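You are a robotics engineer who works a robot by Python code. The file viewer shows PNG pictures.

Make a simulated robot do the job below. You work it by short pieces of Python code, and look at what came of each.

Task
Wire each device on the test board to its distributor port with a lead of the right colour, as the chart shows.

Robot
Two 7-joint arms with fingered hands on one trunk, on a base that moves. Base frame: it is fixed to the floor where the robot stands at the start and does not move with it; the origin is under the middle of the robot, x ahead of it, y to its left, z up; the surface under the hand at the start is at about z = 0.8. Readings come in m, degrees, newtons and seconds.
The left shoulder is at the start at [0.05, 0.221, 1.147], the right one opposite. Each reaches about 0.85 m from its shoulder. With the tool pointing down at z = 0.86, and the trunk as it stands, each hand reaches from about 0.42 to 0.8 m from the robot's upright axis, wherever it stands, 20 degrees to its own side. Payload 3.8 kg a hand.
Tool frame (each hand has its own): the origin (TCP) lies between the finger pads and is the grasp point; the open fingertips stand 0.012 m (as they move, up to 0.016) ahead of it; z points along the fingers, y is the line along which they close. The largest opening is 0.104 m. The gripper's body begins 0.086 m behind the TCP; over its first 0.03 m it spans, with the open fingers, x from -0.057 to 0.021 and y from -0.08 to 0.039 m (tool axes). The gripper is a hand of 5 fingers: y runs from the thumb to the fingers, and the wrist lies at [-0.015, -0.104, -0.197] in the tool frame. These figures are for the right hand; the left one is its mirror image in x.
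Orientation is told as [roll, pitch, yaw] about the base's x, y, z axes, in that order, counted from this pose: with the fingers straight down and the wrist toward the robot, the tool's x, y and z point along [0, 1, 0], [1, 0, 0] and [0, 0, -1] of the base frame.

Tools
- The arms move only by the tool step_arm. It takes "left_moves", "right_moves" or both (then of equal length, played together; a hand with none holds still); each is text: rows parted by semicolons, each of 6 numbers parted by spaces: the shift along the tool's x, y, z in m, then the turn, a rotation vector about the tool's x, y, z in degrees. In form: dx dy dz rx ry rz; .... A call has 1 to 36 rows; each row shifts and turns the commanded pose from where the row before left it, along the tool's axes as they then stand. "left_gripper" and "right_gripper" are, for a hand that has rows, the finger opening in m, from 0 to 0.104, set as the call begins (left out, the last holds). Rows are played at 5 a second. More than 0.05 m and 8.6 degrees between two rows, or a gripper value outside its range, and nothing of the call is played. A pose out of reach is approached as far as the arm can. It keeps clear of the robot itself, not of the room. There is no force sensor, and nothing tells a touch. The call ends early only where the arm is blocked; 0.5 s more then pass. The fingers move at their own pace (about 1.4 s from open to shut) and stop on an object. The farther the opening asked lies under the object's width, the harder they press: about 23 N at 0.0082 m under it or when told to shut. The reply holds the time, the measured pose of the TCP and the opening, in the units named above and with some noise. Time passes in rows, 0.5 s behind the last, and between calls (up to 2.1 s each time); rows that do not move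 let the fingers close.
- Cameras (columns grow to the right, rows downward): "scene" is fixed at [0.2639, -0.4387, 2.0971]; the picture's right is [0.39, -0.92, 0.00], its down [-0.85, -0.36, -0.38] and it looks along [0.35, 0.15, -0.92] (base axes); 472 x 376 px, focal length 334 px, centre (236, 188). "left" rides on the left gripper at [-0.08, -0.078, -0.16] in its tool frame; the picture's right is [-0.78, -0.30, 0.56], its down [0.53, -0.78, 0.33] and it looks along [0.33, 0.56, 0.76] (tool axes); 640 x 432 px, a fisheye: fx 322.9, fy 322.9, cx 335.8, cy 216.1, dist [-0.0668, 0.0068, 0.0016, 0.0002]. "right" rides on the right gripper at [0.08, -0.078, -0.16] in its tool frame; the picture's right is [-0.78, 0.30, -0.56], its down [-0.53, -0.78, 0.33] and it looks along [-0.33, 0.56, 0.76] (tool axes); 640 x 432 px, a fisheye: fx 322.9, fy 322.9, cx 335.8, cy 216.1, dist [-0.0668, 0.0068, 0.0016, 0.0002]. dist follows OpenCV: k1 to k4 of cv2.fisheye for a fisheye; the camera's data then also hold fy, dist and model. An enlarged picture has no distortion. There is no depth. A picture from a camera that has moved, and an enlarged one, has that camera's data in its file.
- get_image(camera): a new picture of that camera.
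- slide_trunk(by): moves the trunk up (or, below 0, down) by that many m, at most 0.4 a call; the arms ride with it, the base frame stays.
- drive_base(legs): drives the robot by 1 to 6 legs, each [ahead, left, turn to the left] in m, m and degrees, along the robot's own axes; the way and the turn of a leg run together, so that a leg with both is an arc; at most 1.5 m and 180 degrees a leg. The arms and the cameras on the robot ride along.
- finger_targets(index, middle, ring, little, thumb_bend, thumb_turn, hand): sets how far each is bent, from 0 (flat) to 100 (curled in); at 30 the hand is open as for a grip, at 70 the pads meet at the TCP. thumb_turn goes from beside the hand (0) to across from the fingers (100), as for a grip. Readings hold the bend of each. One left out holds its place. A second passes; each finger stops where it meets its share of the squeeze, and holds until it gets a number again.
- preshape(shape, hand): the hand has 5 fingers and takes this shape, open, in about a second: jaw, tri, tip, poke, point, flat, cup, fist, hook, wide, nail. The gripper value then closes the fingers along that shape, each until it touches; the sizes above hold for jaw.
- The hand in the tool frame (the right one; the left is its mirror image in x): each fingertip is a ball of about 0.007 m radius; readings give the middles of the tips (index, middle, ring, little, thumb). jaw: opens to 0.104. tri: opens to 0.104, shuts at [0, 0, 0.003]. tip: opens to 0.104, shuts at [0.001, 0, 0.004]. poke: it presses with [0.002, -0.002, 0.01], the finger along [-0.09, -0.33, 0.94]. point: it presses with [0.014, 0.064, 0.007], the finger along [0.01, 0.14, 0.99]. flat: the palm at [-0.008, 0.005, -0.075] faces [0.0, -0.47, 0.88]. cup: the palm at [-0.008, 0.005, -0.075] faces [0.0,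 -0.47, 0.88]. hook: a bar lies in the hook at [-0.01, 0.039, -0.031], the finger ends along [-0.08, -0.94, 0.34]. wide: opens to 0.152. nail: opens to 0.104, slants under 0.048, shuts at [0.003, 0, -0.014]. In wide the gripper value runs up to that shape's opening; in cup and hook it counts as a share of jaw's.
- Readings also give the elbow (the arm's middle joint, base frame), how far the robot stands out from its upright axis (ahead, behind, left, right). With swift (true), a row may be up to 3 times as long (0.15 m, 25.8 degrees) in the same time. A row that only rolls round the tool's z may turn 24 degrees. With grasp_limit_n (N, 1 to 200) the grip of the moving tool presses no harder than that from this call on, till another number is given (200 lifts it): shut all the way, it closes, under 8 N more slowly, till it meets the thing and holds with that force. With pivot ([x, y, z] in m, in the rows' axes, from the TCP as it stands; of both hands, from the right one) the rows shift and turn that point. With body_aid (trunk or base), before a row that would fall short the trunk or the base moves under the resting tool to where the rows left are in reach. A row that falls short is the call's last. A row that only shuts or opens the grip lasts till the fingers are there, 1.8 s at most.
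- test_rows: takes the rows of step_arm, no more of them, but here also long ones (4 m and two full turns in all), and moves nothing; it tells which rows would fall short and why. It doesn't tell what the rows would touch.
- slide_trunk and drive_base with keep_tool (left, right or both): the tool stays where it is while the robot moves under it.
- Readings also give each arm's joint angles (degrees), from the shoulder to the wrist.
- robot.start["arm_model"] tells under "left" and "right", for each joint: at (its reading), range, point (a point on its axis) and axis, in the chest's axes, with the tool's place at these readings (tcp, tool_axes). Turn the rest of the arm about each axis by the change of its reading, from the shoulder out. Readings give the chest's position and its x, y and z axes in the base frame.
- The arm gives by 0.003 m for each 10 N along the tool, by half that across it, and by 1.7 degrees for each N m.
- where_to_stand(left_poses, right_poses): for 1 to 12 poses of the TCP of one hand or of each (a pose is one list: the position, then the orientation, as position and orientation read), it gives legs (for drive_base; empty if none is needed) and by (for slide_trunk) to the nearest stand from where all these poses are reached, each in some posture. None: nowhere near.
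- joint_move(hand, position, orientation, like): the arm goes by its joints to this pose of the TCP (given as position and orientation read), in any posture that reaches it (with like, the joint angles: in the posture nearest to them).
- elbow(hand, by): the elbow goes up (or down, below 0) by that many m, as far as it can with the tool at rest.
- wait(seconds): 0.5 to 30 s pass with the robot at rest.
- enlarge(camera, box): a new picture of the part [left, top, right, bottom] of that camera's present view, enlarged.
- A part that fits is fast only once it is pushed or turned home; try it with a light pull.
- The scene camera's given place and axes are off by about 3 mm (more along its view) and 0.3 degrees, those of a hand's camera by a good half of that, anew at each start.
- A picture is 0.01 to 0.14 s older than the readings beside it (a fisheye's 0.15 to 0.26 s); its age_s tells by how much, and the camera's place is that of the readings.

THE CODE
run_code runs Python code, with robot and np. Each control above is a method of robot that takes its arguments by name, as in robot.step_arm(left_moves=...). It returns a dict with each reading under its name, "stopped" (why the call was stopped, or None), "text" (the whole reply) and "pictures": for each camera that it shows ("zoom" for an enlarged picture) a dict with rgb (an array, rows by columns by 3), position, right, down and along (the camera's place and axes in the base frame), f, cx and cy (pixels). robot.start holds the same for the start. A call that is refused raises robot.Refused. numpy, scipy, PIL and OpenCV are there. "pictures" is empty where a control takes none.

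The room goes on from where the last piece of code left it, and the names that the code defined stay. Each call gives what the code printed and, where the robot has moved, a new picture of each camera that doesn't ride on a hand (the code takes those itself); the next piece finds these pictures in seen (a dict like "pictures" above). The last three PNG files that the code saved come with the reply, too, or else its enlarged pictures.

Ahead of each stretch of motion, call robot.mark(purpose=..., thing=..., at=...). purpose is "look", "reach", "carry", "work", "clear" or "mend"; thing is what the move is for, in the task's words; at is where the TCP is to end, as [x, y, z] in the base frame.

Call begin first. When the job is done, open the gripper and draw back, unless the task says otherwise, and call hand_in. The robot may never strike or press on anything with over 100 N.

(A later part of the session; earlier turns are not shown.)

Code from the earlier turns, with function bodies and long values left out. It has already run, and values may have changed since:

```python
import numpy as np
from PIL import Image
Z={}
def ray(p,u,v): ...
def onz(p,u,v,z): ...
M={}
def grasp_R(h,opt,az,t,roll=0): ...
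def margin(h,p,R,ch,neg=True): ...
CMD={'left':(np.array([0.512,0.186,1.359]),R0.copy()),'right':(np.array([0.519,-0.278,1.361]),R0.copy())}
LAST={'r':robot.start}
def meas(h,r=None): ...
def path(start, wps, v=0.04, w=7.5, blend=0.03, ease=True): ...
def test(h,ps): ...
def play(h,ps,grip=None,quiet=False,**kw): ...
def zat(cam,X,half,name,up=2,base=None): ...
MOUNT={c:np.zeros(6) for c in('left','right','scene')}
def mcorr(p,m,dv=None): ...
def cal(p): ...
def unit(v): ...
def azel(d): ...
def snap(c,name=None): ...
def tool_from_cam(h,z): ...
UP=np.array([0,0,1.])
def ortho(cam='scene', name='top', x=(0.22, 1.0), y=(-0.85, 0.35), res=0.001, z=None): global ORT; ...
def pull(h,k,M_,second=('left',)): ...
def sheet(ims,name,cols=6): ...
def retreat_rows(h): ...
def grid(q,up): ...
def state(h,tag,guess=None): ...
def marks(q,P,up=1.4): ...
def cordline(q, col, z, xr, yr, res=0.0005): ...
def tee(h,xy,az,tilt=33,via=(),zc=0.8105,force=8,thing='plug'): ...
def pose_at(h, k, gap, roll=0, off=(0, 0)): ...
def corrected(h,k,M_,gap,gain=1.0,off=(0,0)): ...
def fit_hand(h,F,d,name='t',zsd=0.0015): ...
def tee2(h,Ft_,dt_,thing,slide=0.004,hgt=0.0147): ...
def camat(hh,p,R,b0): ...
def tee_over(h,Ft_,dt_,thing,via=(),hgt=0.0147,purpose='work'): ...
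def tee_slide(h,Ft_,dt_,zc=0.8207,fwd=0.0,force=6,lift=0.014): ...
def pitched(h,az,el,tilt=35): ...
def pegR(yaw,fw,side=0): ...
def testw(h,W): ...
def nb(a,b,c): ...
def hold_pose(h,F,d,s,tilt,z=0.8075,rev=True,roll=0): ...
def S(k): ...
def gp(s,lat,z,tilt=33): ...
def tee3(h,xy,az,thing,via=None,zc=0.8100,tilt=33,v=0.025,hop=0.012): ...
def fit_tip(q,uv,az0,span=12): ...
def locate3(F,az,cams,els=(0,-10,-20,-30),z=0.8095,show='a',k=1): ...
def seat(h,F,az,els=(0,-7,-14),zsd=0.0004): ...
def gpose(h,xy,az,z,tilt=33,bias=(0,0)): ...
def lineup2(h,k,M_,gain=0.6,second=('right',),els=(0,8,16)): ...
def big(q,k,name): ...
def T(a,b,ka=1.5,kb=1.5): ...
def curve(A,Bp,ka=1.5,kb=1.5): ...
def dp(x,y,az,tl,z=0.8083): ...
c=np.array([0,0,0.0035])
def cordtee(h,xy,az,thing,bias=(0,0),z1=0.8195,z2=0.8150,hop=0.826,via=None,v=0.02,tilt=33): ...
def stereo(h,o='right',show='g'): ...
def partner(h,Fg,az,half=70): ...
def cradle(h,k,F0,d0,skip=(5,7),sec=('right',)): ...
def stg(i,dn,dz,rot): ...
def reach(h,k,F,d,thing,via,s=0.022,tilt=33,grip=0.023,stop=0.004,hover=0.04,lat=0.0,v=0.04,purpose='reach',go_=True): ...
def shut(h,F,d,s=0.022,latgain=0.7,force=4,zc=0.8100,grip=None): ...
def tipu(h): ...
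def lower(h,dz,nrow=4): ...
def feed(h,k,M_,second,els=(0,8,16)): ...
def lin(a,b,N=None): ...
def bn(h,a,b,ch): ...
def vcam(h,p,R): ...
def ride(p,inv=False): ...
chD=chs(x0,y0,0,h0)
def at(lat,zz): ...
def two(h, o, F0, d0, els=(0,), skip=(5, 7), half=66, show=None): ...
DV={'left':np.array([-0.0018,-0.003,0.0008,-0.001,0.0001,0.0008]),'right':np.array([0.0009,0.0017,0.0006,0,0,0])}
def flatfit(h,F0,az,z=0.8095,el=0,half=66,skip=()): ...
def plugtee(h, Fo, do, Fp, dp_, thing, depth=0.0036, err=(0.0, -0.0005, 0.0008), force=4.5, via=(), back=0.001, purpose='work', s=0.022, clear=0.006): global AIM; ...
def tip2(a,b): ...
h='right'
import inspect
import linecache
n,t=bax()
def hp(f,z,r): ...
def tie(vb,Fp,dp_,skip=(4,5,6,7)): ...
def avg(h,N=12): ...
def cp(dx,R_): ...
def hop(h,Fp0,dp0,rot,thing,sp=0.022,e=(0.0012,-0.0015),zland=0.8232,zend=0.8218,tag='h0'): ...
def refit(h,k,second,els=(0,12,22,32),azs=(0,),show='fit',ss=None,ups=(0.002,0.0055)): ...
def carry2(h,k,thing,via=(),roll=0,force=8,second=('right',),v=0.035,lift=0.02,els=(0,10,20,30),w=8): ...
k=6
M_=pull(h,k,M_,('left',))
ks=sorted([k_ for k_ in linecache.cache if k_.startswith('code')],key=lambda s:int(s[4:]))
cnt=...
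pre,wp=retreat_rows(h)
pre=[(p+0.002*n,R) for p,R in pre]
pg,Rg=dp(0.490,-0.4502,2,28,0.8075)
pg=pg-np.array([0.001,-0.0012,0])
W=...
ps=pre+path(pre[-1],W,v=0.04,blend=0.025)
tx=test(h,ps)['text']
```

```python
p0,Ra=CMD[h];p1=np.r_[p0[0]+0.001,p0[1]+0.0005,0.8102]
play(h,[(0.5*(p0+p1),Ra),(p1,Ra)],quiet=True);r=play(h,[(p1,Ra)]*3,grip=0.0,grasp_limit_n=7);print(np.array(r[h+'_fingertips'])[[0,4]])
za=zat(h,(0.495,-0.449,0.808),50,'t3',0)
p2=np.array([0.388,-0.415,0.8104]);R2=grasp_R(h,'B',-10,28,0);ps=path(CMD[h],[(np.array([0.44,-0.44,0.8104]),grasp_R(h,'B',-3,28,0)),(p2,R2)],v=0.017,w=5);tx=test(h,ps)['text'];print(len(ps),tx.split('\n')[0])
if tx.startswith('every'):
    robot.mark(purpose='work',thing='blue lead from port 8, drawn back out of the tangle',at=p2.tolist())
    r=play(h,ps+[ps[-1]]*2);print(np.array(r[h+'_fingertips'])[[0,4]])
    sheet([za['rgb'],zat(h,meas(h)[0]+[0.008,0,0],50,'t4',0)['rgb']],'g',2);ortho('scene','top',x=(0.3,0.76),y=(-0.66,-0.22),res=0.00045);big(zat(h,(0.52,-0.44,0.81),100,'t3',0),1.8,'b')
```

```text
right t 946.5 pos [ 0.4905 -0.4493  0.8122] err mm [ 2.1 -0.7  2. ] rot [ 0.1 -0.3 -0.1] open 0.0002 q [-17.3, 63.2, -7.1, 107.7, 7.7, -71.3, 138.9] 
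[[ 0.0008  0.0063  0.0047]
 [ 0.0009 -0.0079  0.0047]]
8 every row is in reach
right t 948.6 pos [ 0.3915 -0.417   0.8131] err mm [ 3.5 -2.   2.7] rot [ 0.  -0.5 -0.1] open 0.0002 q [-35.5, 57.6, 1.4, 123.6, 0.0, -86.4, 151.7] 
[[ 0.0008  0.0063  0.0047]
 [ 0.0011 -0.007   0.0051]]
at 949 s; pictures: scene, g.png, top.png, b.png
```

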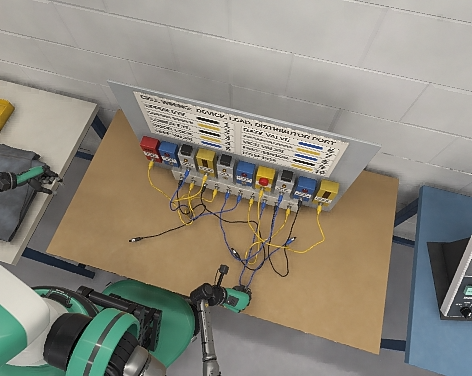

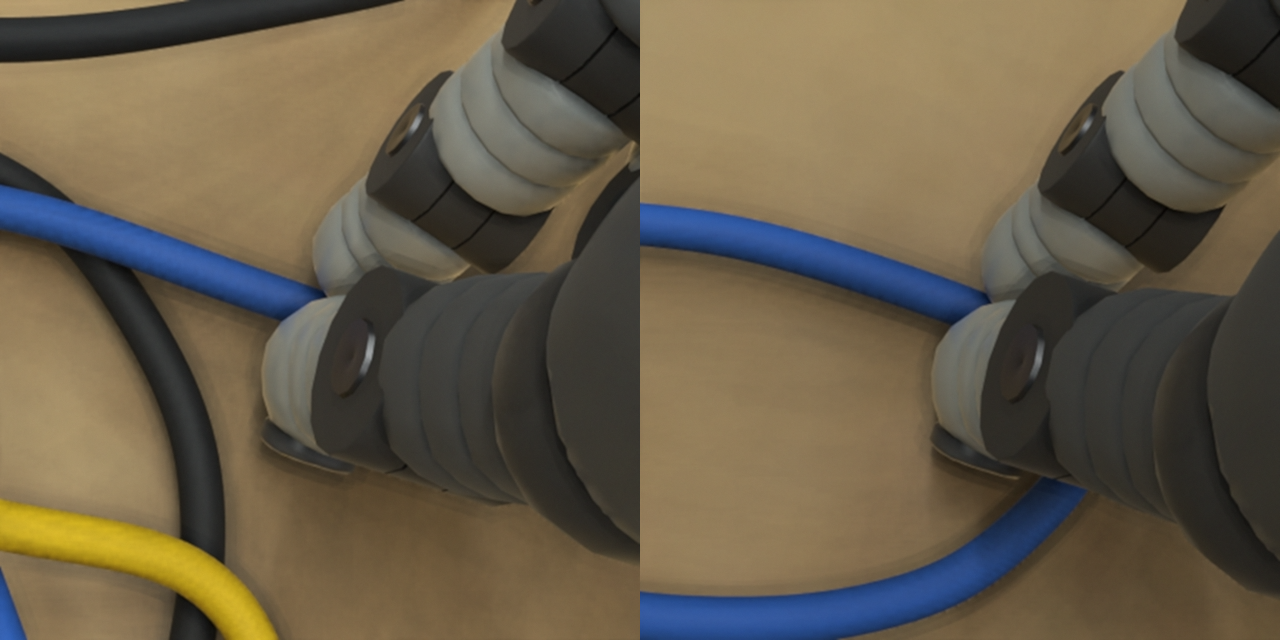

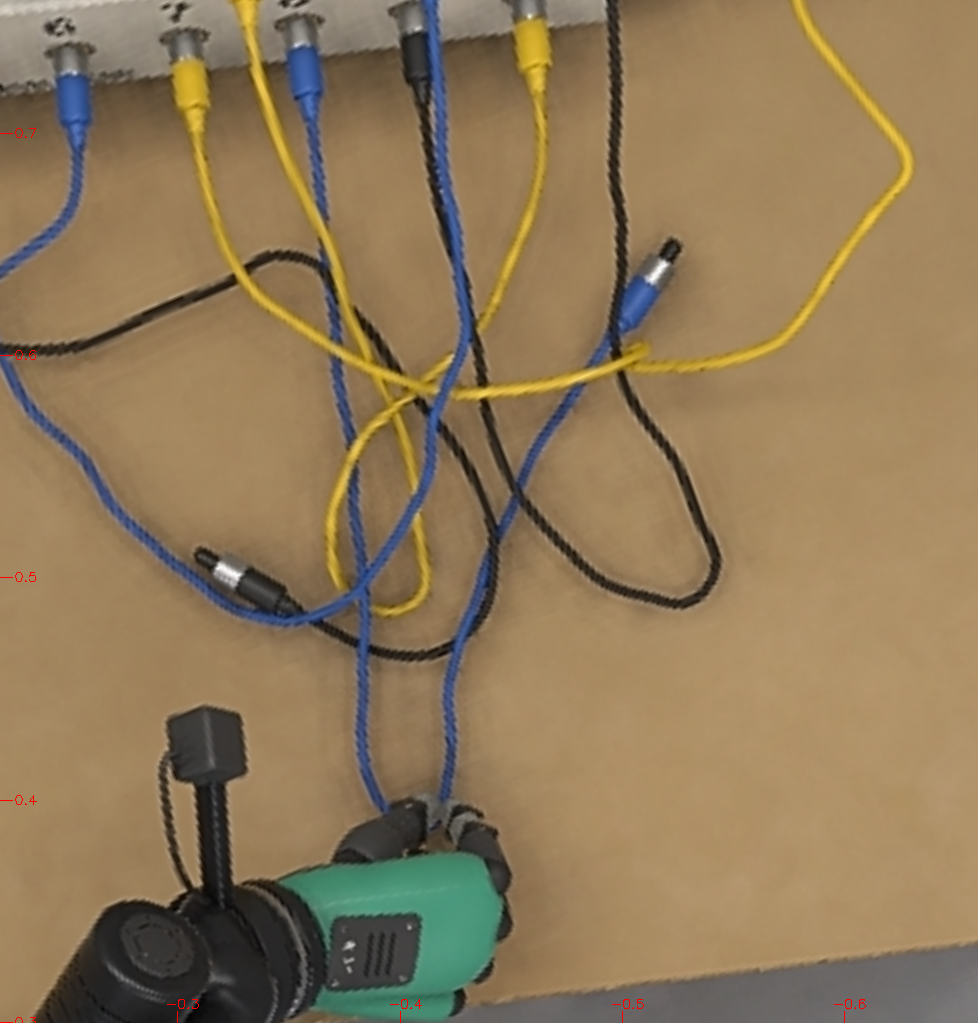

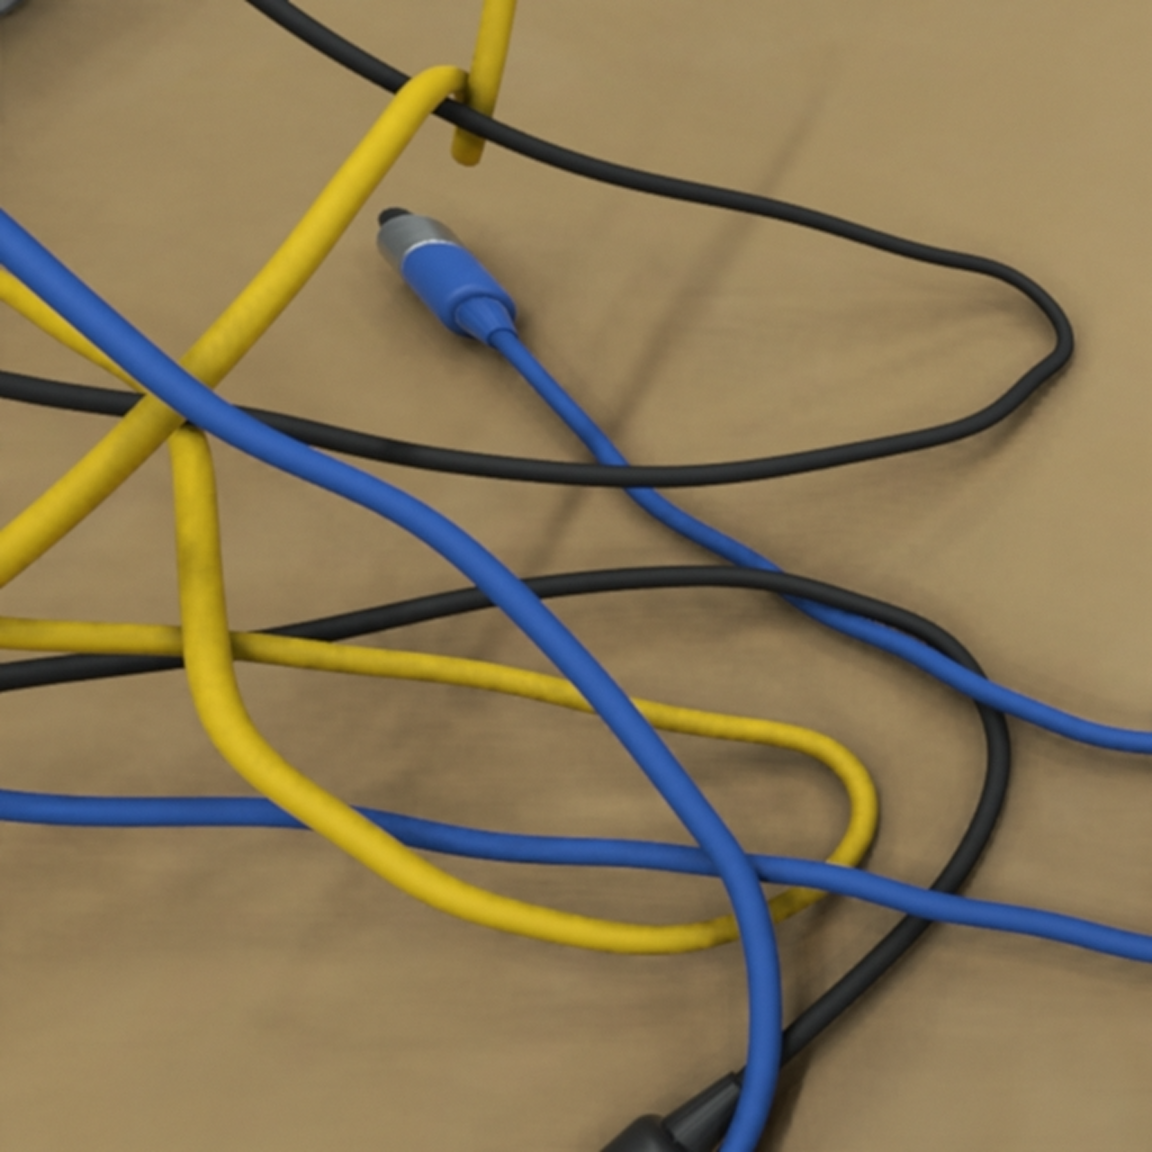

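```python
pg,Rg=dp(0.452,-0.4235,-8,28,0.8075)
for nm,W in dict(a=[dp(0.42,-0.42,5,25,0.87),dp(0.375,-0.42,30,15,0.98)],b=[dp(0.42,-0.42,10,28,0.87),dp(0.375,-0.42,55,20,1.0)],c_=[dp(0.42,-0.42,0,20,0.87),dp(0.375,-0.42,0,0,0.98)],d_=[dp(0.41,-0.42,5,25,0.86),dp(0.34,-0.42,35,20,0.93)]).items():
    ps=[(pg+0.015*UP,Rg),(pg,Rg)]+path((pg,Rg),W,v=0.03,w=7);print(nm,len(ps),test(h,ps)['text'][:420])
print(LAST['r']['chest position'],LAST['r']['right_elbow'] if 'right_elbow' in LAST['r'] else LAST['r'].keys())
```

```text
a 10 every row is in reach
right fingertips at the last pose, as now bent (base frame): [[0.38, -0.427, 0.979], [0.354, -0.431, 1.038], [0.337, -0.439, 1.039], [0.326, -0.444, 1.041], [0.374, -0.415, 0.979]]
b 13 every row is in reach
right fingertips at the last pose, as now bent (base frame): [[0.382, -0.424, 0.998], [0.357, -0.444, 1.055], [0.345, -0.458, 1.055], [0.337, -0.468, 1.056], [0.371, -0.417, 0.998]]
c_ 10 every row is in reach
right fingertips at the last pose, as now bent (base frame): [[0.377, -0.428, 0.978], [0.368, -0.419, 1.042], [0.351, -0.417, 1.048], [0.339, -0.416, 1.053], [0.377, -0.415, 0.978]]
d_ 10 every row is in reach
right fingertips at the last pose, as now bent (base frame): [[0.346, -0.426, 0.929], [0.316, -0.436, 0.986], [0.3, -0.445, 0.985], [0.288, -0.451, 0.986], [0.338, -0.415, 0.929]]
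[0.0262, 0.0181, 1.2342] [0.0357, -0.4505, 1.0922]
at 949 s; pictures: scene
```

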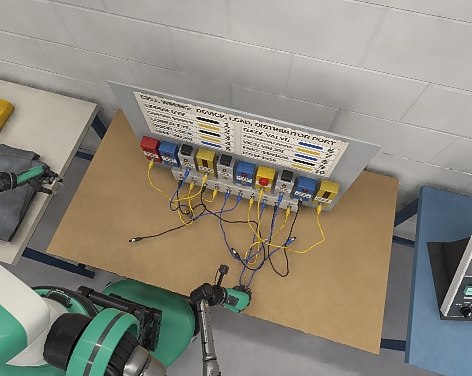

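```python
p0,Ra=CMD[h];pg=pg-np.array([0.001,-0.0012,0])
ps=[(p0+0.001*UP,Ra),(p0+np.array([0.004,0,0.012]),Ra),(np.r_[0.5*(p0+pg)[:2],0.828],Rg),(pg+np.array([-0.006,0,0.017]),Rg),(pg+0.015*UP,Rg)]
robot.mark(purpose='reach',thing='cord of the blue lead from port 8',at=pg.tolist())
r=play(h,ps+[ps[-1]]*2,grip=0.011)
z=zat(h,(0.465,-0.424,0.81),85,'g0',0);q=cal(z);pc,Rc=tool_from_cam(h,z);G=pc+Rc@c;print(G)
Image.fromarray(marks(q,[[G[0],G[1],0.807],[G[0]+0.015,G[1]-0.002,0.807]],1.6)).save('g.png');big(zat('left',(0.48,-0.42,0.82),24,'t3',0),1.6,'b')
```

```text
right t 950.5 pos [ 0.4494 -0.4242  0.825 ] err mm [ 0.  -2.1 -0.6] rot [ 0.3 -0.1 -0.1] open 0.0128 q [-20.3, 58.2, -4.5, 116.4, 4.6, -86.4, 144.3] 
[ 0.452  -0.425   0.8221]
at 952 s; pictures: scene, g.png, b.png
```

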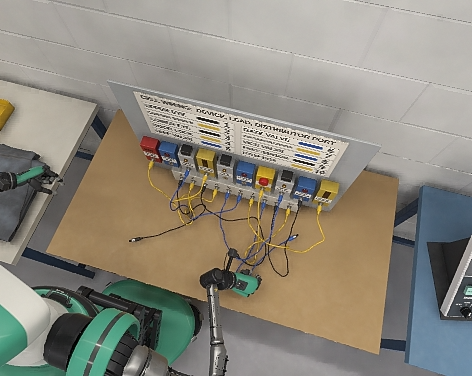

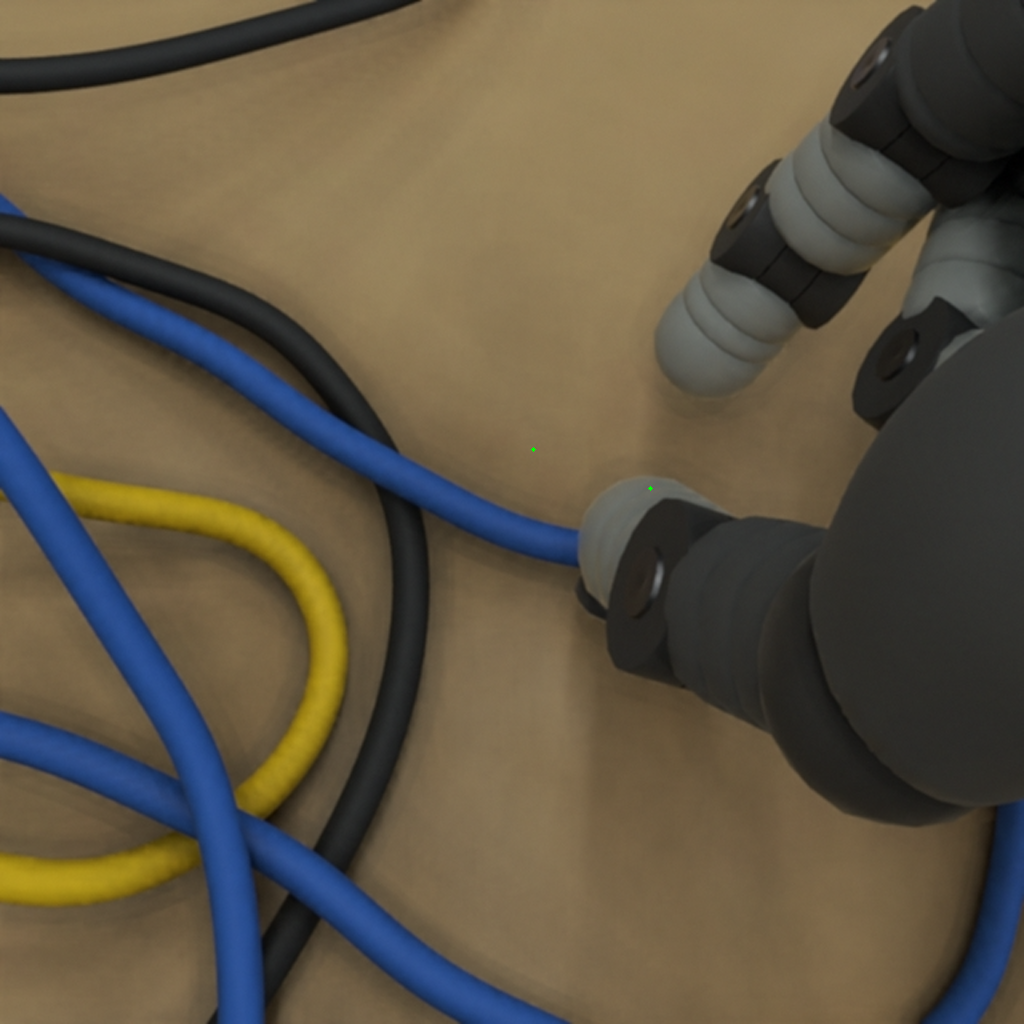

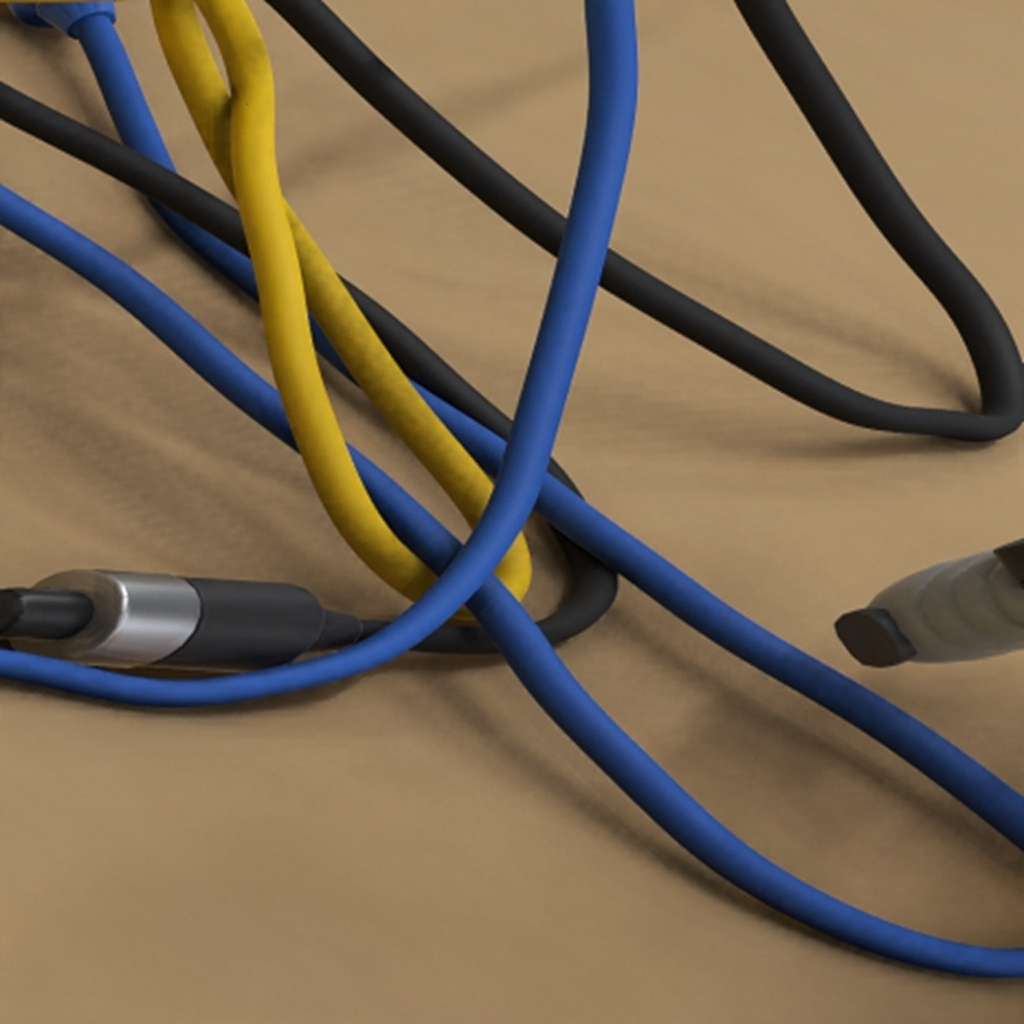

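```python
A=[onz(q,u/1.6,v/1.6,0.808) for u,v in((400,474),(470,513),(520,535),(570,546))];print(A)
T=A[1]*0.5+A[2]*0.5;azc=azel(unit(A[1]-A[2]))[0];print(T,azc)
p0,Ra=CMD[h];Rn=grasp_R(h,'B',max(azc,-14),28,0);p1=np.r_[(p0+(T-G)+Ra@c-Rn@c)[:2],0.8102]
play(h,[(np.r_[p1[:2],0.823],Rn),(np.r_[p1[:2],0.816],Rn),(p1,Rn)],quiet=True);r=play(h,[(p1,Rn)]*3,grip=0.0,grasp_limit_n=7);f=np.array(r[h+'_fingertips'])[[0,4]];print(f)
za=zat(h,T,45,'t3',0);sheet([za['rgb']],'g')
```

```text
[array([ 0.4818, -0.4202,  0.808 ]), array([ 0.4725, -0.4172,  0.808 ]), array([ 0.4661, -0.4158,  0.808 ]), array([ 0.4601, -0.4156,  0.808 ])]
[ 0.4693 -0.4165  0.808 ] -12.7
right t 954.2 pos [ 0.4673 -0.4148  0.8133] err mm [ 0.6 -1.3  3.1] rot [ 0.1 -0.3 -0.1] open 0.0 q [-9.8, 52.3, -11.3, 110.7, 1.5, -90.6, 144.3] 
[[ 0.002   0.0032  0.0038]
 [ 0.0009 -0.0095  0.0037]]
at 954 s; pictures: scene, g.png
```

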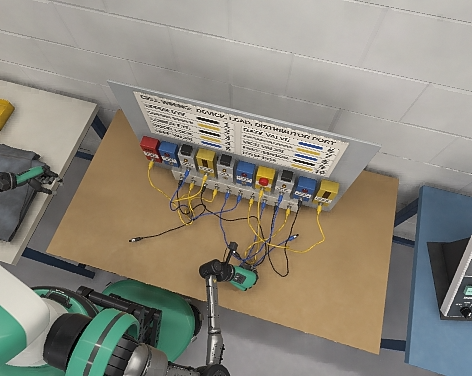

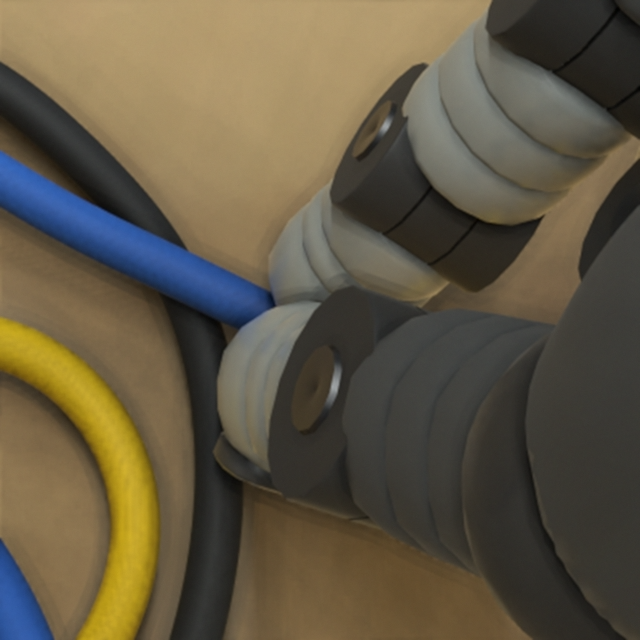

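```python
W=[dp(0.425,-0.418,-5,26,0.84),dp(0.385,-0.42,8,20,0.905),dp(0.365,-0.425,25,12,0.985)]
ps=path(CMD[h],W,v=0.026,w=7,blend=0.02);tx=test(h,ps)['text'];print(len(ps),tx.split('\n')[0])
if tx.startswith('every'):
    robot.mark(purpose='work',thing='blue lead from port 8, drawn back out of the tangle',at=ps[-1][0].tolist())
    r=play(h,ps+[ps[-1]],grip=0.0,grasp_limit_n=4.5);print(np.array(r[h+'_fingertips'])[[0,4]])
    ortho('scene','top',x=(0.28,0.76),y=(-0.66,-0.18),res=0.0005);big(zat('left',(0.48,-0.42,0.88),48,'t3',0),1.8,'b');big(zat(h,(0.48,-0.42,0.82),90,'t4',0),1.6,'a')
```

```text
10 every row is in reach
right t 957.1 pos [ 0.3668 -0.4292  0.9881] err mm [ 2.5 -3.9 -0.3] rot [-0.1  0.2 -0.2] open 0.0 q [-47.7, 42.0, 53.1, 143.8, 31.6, -90.0, 80.4] 
[[ 0.0018  0.0044  0.0036]
 [ 0.0005 -0.0047  0.0027]]
at 958 s; pictures: scene, top.png, b.png, a.png
```

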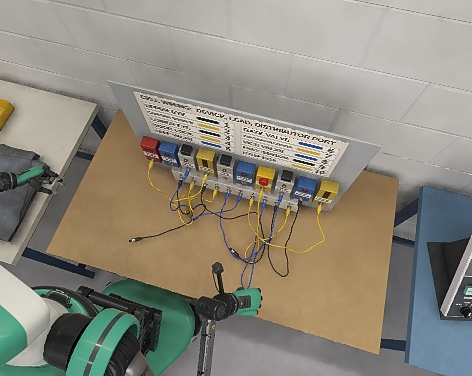

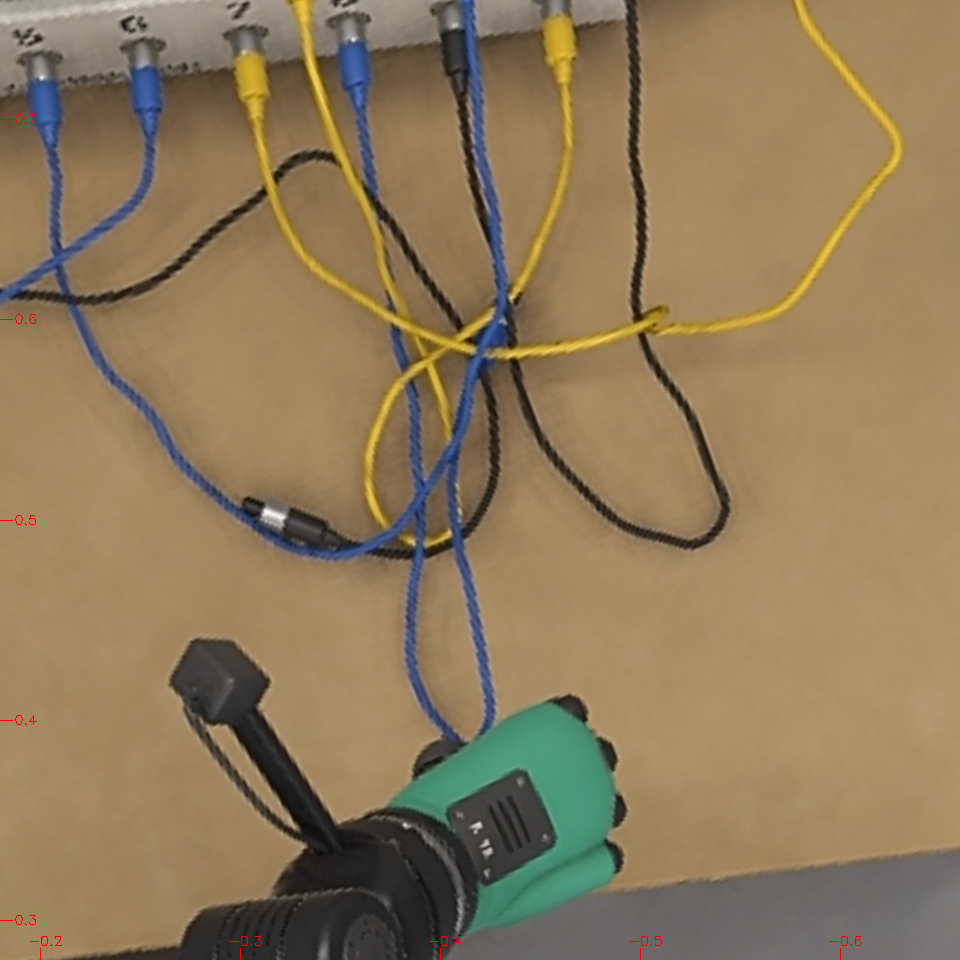

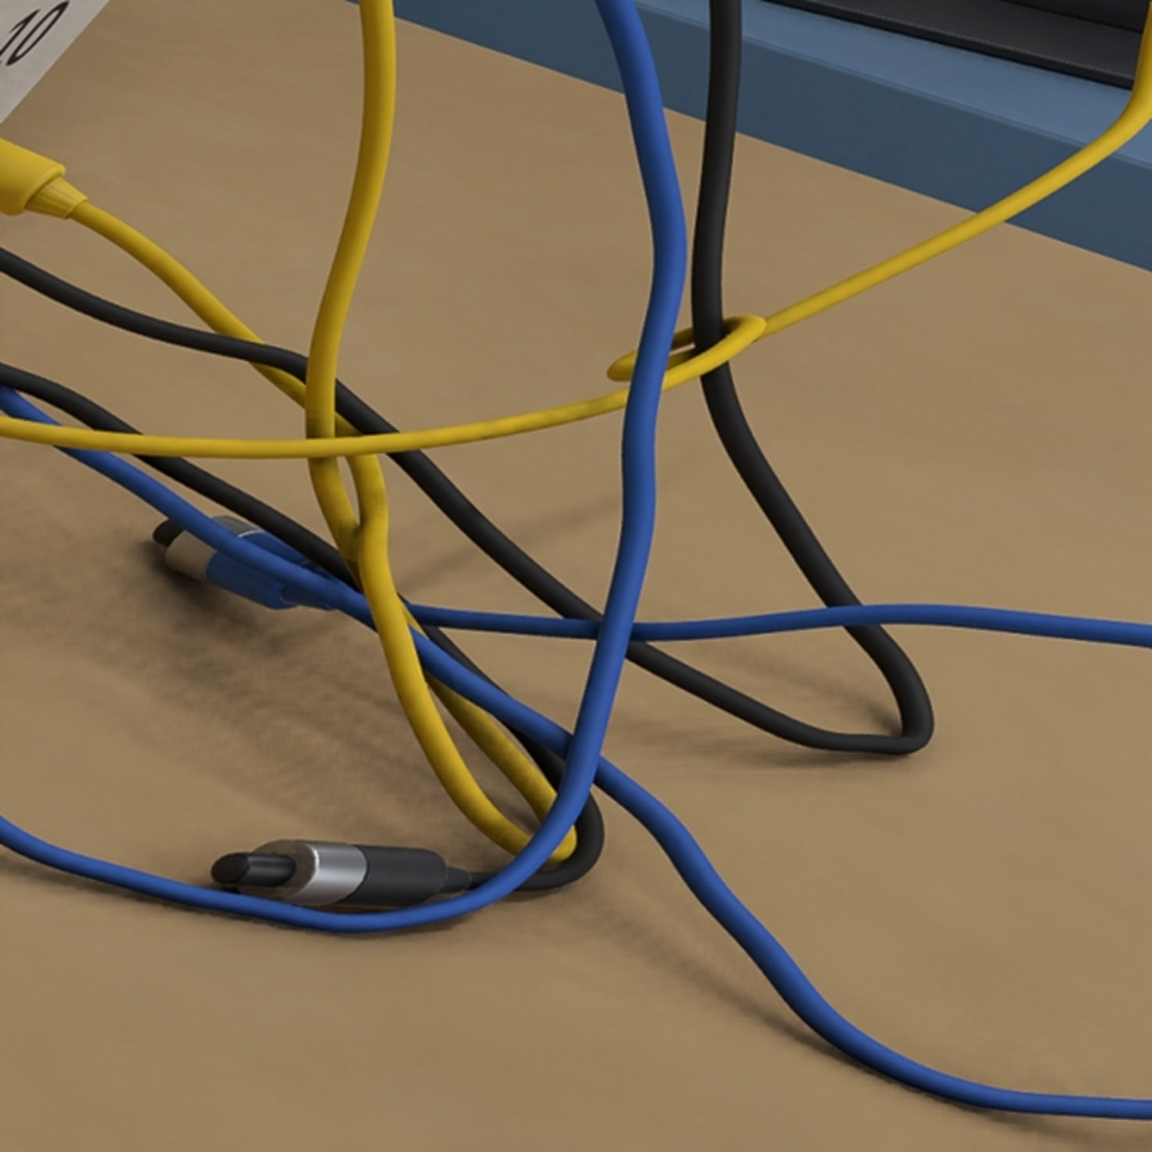

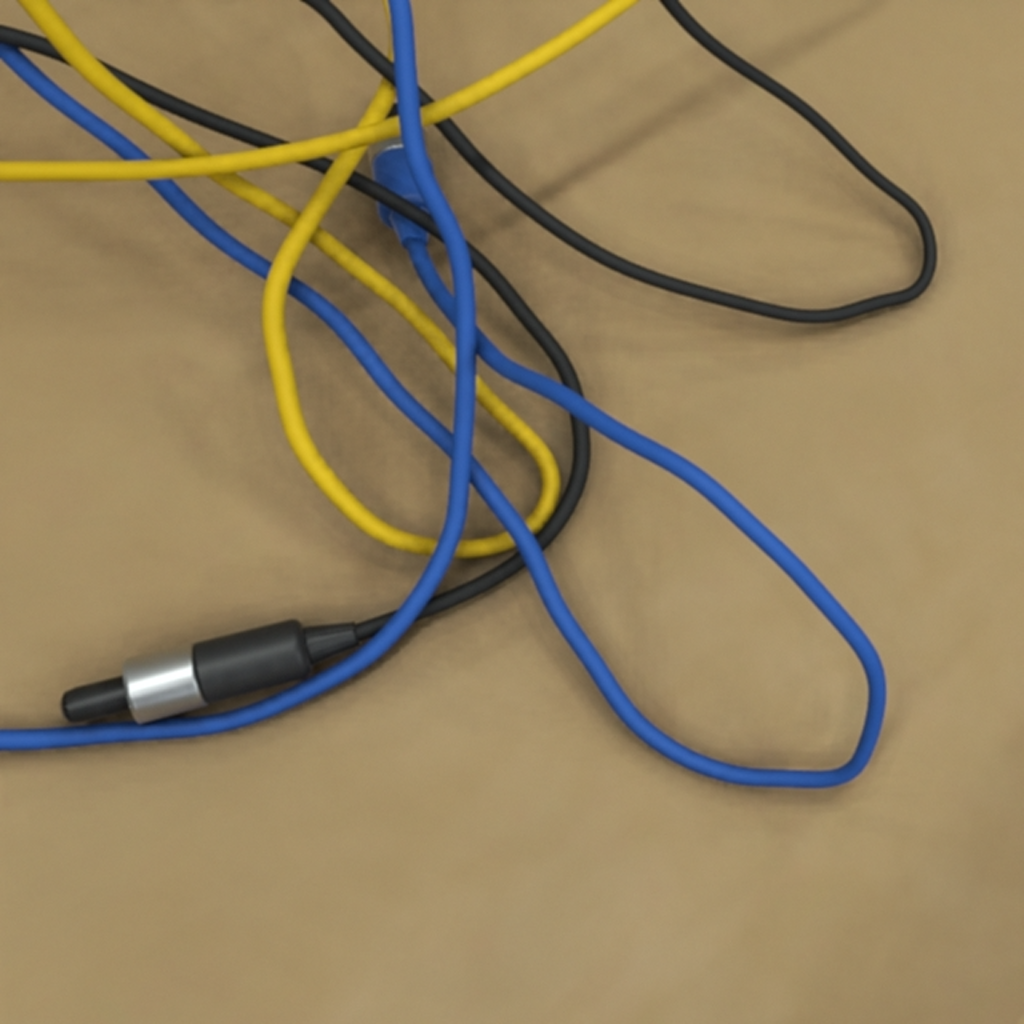

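```python
qa=cal(Z['t4']);zl=zat('left',(0.46,-0.42,0.83),40,'t3',0);qb=dict(mcorr(zl,MOUNT['left'],DV['left']));qb['position']=qb['position']-DV['right'][:3]
big(zl,1.8,'b')
def along(qa,uv,qb,sc):
    o,dd=ray(qa,uv[0]/sc,uv[1]/sc);zs=np.arange(0.804,0.87,0.004);return [o+dd*((z_-o[2])/dd[2]) for z_ in zs]
P=[]
for uv in((520,372),(600,417),(680,465),(780,555),(860,645)):P+=along(qa,uv,qb,1.6)
Image.fromarray(marks(qb,P,1.8)).save('b.png');print(np.round(np.array(P).reshape(5,-1,3)[:,[0,8,16]],4))
```

```text
[[[ 0.5261 -0.4196  0.804 ]
  [ 0.5126 -0.4125  0.836 ]
  [ 0.499  -0.4055  0.868 ]]

 [[ 0.5034 -0.4279  0.804 ]
  [ 0.4919 -0.4201  0.836 ]
  [ 0.4803 -0.4123  0.868 ]]

 [[ 0.4795 -0.4359  0.804 ]
  [ 0.4701 -0.4274  0.836 ]
  [ 0.4607 -0.4189  0.868 ]]

 [[ 0.4421 -0.4406  0.804 ]
  [ 0.4361 -0.4317  0.836 ]
  [ 0.4301 -0.4227  0.868 ]]

 [[ 0.4083 -0.4412  0.804 ]
  [ 0.4053 -0.4322  0.836 ]
  [ 0.4024 -0.4232  0.868 ]]]
at 958 s; pictures: b.png
```

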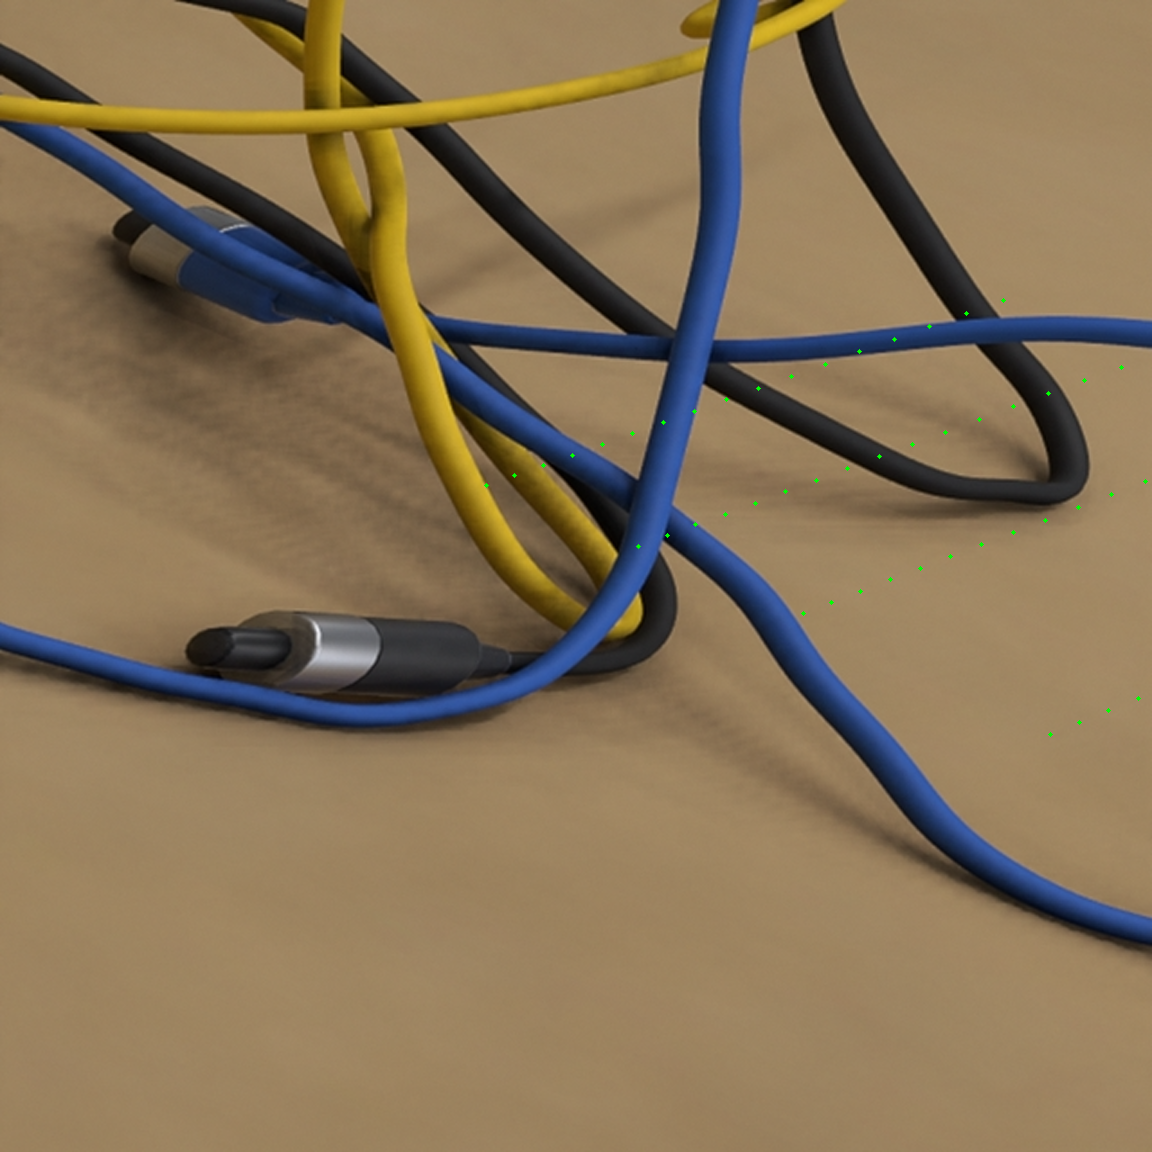

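```python
zl=zat('left',(0.46,-0.41,0.85),50,'t3',0,snap('left')[0]);zl=zat('left',(0.44,-0.41,0.85),52,'t3',0);qb=dict(mcorr(zl,MOUNT['left'],DV['left']));qb['position']=qb['position']-DV['right'][:3]
def along(qa,uv,sc):
    o,dd=ray(qa,uv[0]/sc,uv[1]/sc);zs=np.arange(0.81,0.905,0.01);return [o+dd*((z_-o[2])/dd[2]) for z_ in zs]
P=[]
for uv in((520,372),(600,417),(680,465),(780,555),(860,645)):P+=along(qa,uv,1.6)
Image.fromarray(marks(qb,P,2.0)).save('b.png');print(np.round(np.array(P).reshape(5,-1,3)[:,[4,6,8]],4),zl['rgb'].shape)
big(zat('scene',(0.45,-0.41,0.85),30,'t5',0),1.5,'a')
```

```text
[[[ 0.5066 -0.4095  0.85  ]
  [ 0.4982 -0.405   0.87  ]
  [ 0.4897 -0.4006  0.89  ]]

 [[ 0.4868 -0.4167  0.85  ]
  [ 0.4796 -0.4118  0.87  ]
  [ 0.4724 -0.407   0.89  ]]

 [[ 0.466  -0.4236  0.85  ]
  [ 0.4602 -0.4183  0.87  ]
  [ 0.4543 -0.413   0.89  ]]

 [[ 0.4335 -0.4278  0.85  ]
  [ 0.4297 -0.4222  0.87  ]
  [ 0.426  -0.4166  0.89  ]]

 [[ 0.404  -0.4283  0.85  ]
  [ 0.4022 -0.4226  0.87  ]
  [ 0.4003 -0.417   0.89  ]]] (640, 640, 3)
at 958 s; pictures: b.png, a.png
```

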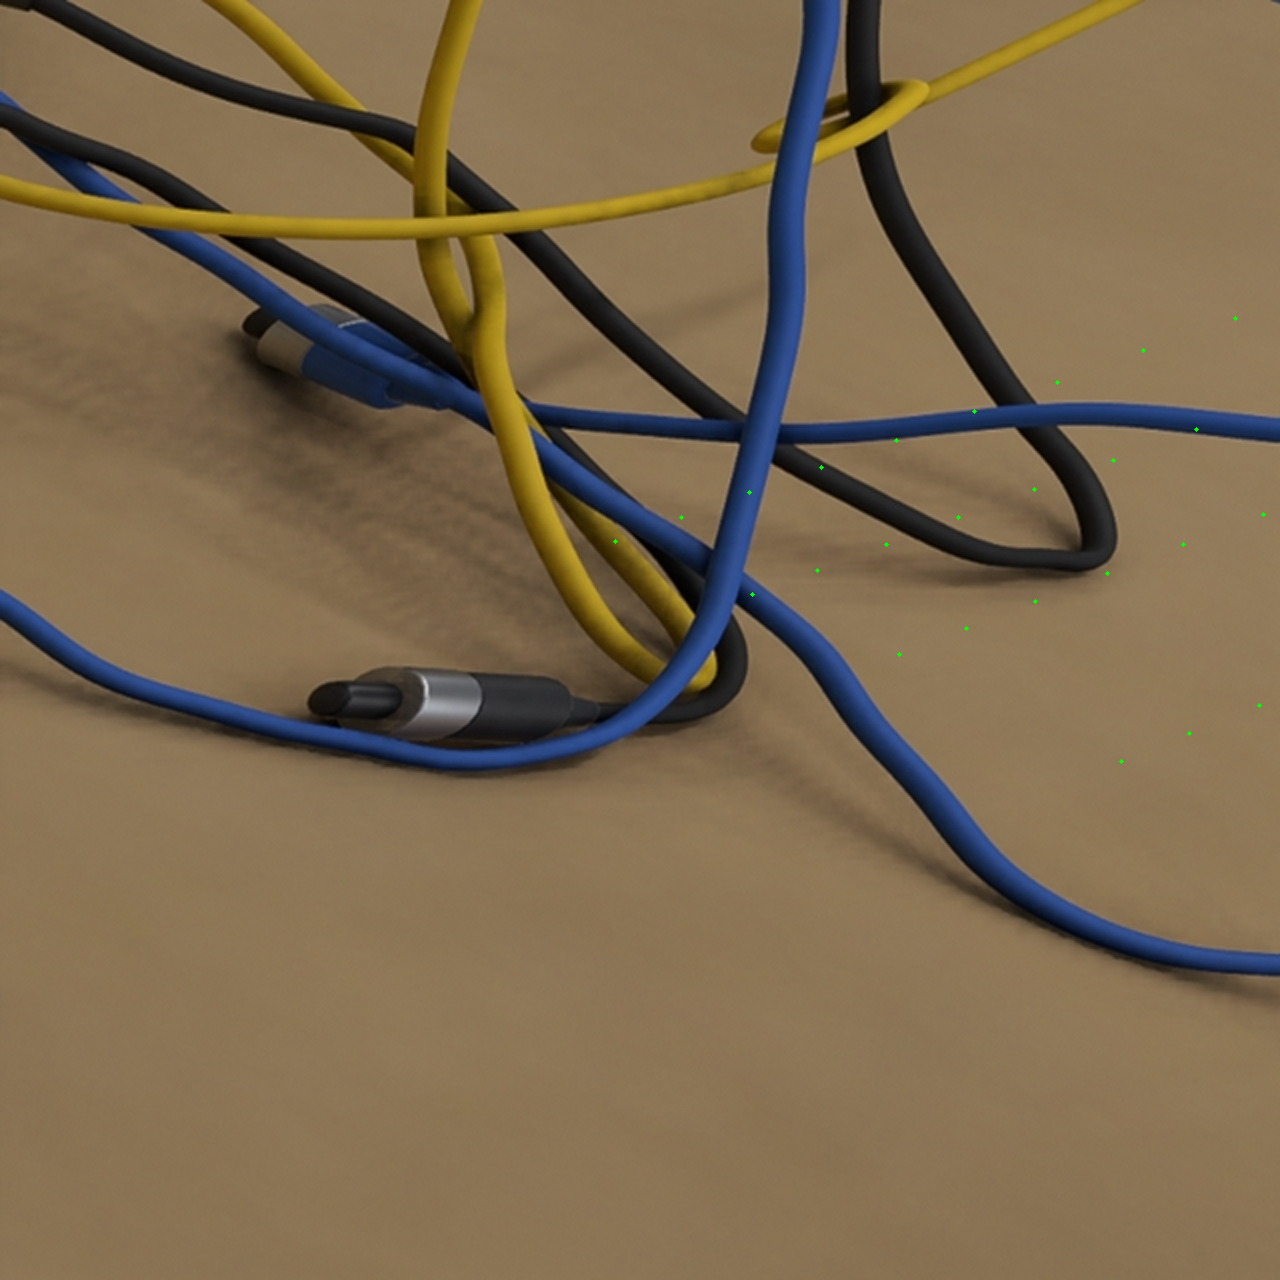

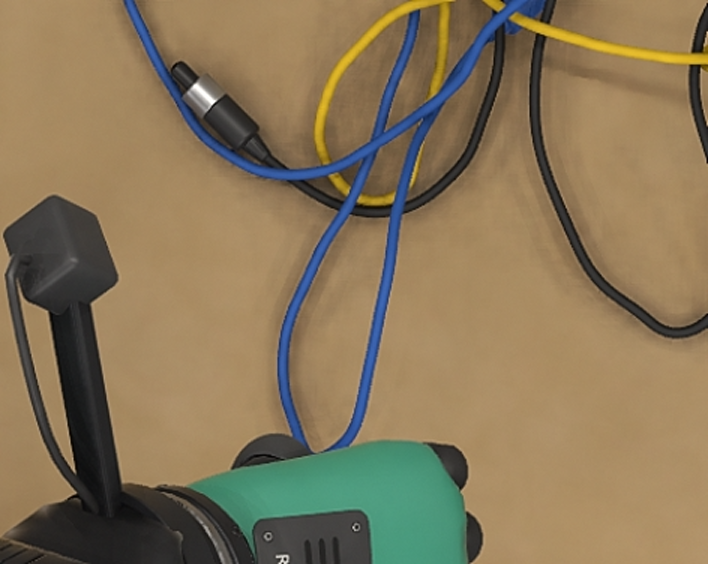

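```python
pg,Rg=dp(0.467,-0.4135,6,14,0.8655);pg=pg-np.array([0.001,-0.0015,0])
ps=path(CMD[h],[(pg+np.array([-0.012,0,0.055]),Rg),(pg+0.02*UP,Rg),(pg,Rg)],v=0.03,w=7,blend=0.012);tx=test(h,ps)['text'];print(len(ps),tx.split('\n')[0])
if tx.startswith('every'):
    robot.mark(purpose='mend',thing='cord of the blue lead from port 8, slipped from the pinch',at=pg.tolist())
    r=play(h,ps+[ps[-1]]*2,grip=0.028)
    sheet([zat(h,(0.472,-0.414,0.872),70,'g0',0)['rgb'],zat('left',(0.47,-0.414,0.87),22,'t3',0)['rgb']],'g',2)
```

```text
7 every row is in reach
right t 960.0 pos [ 0.4673 -0.4114  0.8698] err mm [2.1 0.7 0.9] rot [ 0.2  0.1 -0.1] open 0.0275 q [-14.1, 63.1, -0.6, 117.9, 19.5, -90.8, 120.4]
at 960 s; pictures: scene, g.png
```

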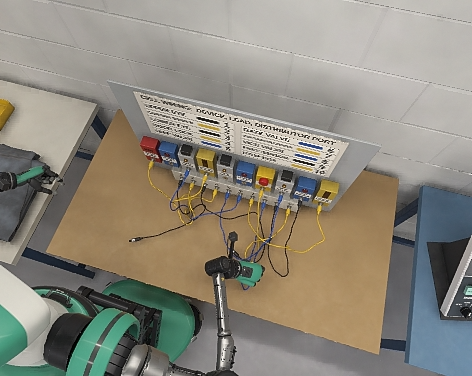

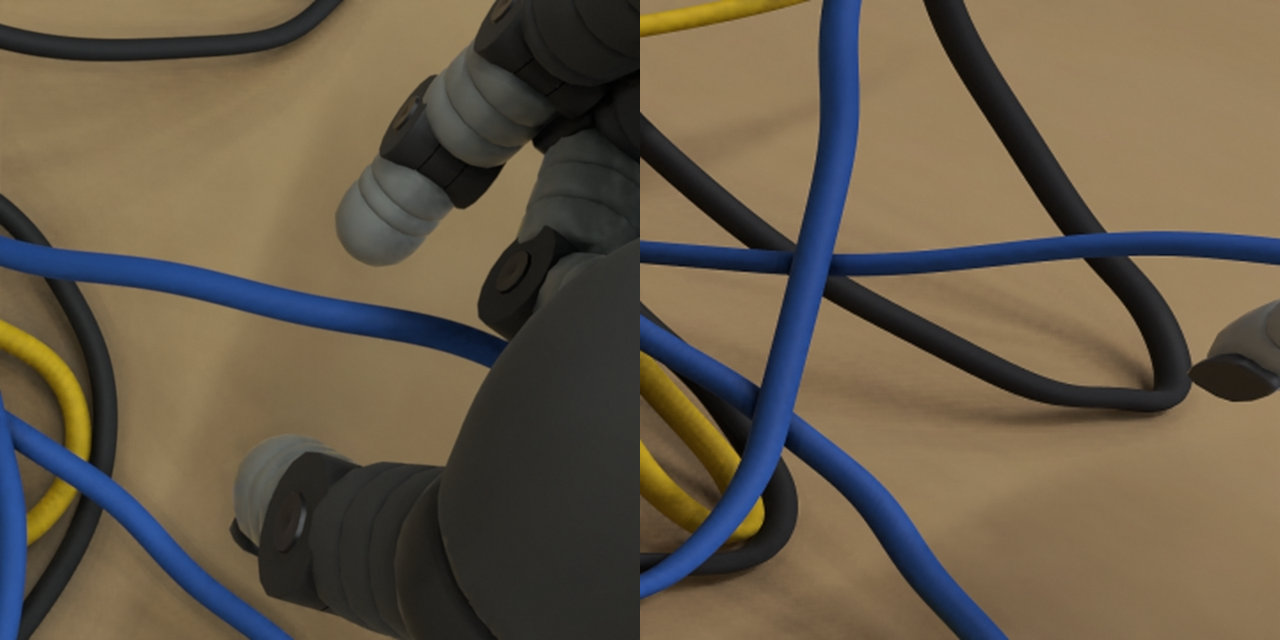

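```python
p0,Ra=CMD[h];r=play(h,[(p0,Ra)]*2,grip=0.0,grasp_limit_n=6);print(np.array(r[h+'_fingertips'])[[0,4]])
W=[dp(0.425,-0.412,10,14,0.895),dp(0.395,-0.40,22,12,0.965)]
ps=path(CMD[h],W,v=0.02,w=7,blend=0.02);tx=test(h,ps)['text'];print(len(ps),tx.split('\n')[0])
if tx.startswith('every'):
    robot.mark(purpose='work',thing='blue lead from port 8, drawn back out of the tangle',at=ps[-1][0].tolist())
    r=play(h,ps+[ps[-1]]*2);print(np.array(r[h+'_fingertips'])[[0,4]])
    ortho('scene','top',x=(0.28,0.76),y=(-0.66,-0.18),res=0.0005);big(zat('left',(0.45,-0.40,0.88),62,'t3',0,snap('left')[0]),1.8,'b');big(zat(h,(0.45,-0.41,0.87),110,'t4',0),1.6,'a')
```

```text
right t 961.9 pos [ 0.4672 -0.4114  0.8699] err mm [2.  0.7 1. ] rot [ 0.2  0.1 -0.1] open 0.0 q [-14.1, 63.1, -0.5, 117.9, 19.5, -90.8, 120.4] 
[[ 0.0019  0.0026  0.0043]
 [-0.0006 -0.0066  0.0028]]
8 every row is in reach
right t 964.2 pos [ 0.3946 -0.4027  0.9697] err mm [ 0.3 -2.4  1.3] rot [-0.   0.1 -0.2] open 0.0 q [-46.0, 53.1, 42.2, 141.4, 27.3, -91.8, 95.7] 
[[ 0.0027  0.0028  0.0036]
 [ 0.0001 -0.0051  0.0029]]
at 964 s; pictures: scene, top.png, b.png, a.png
```

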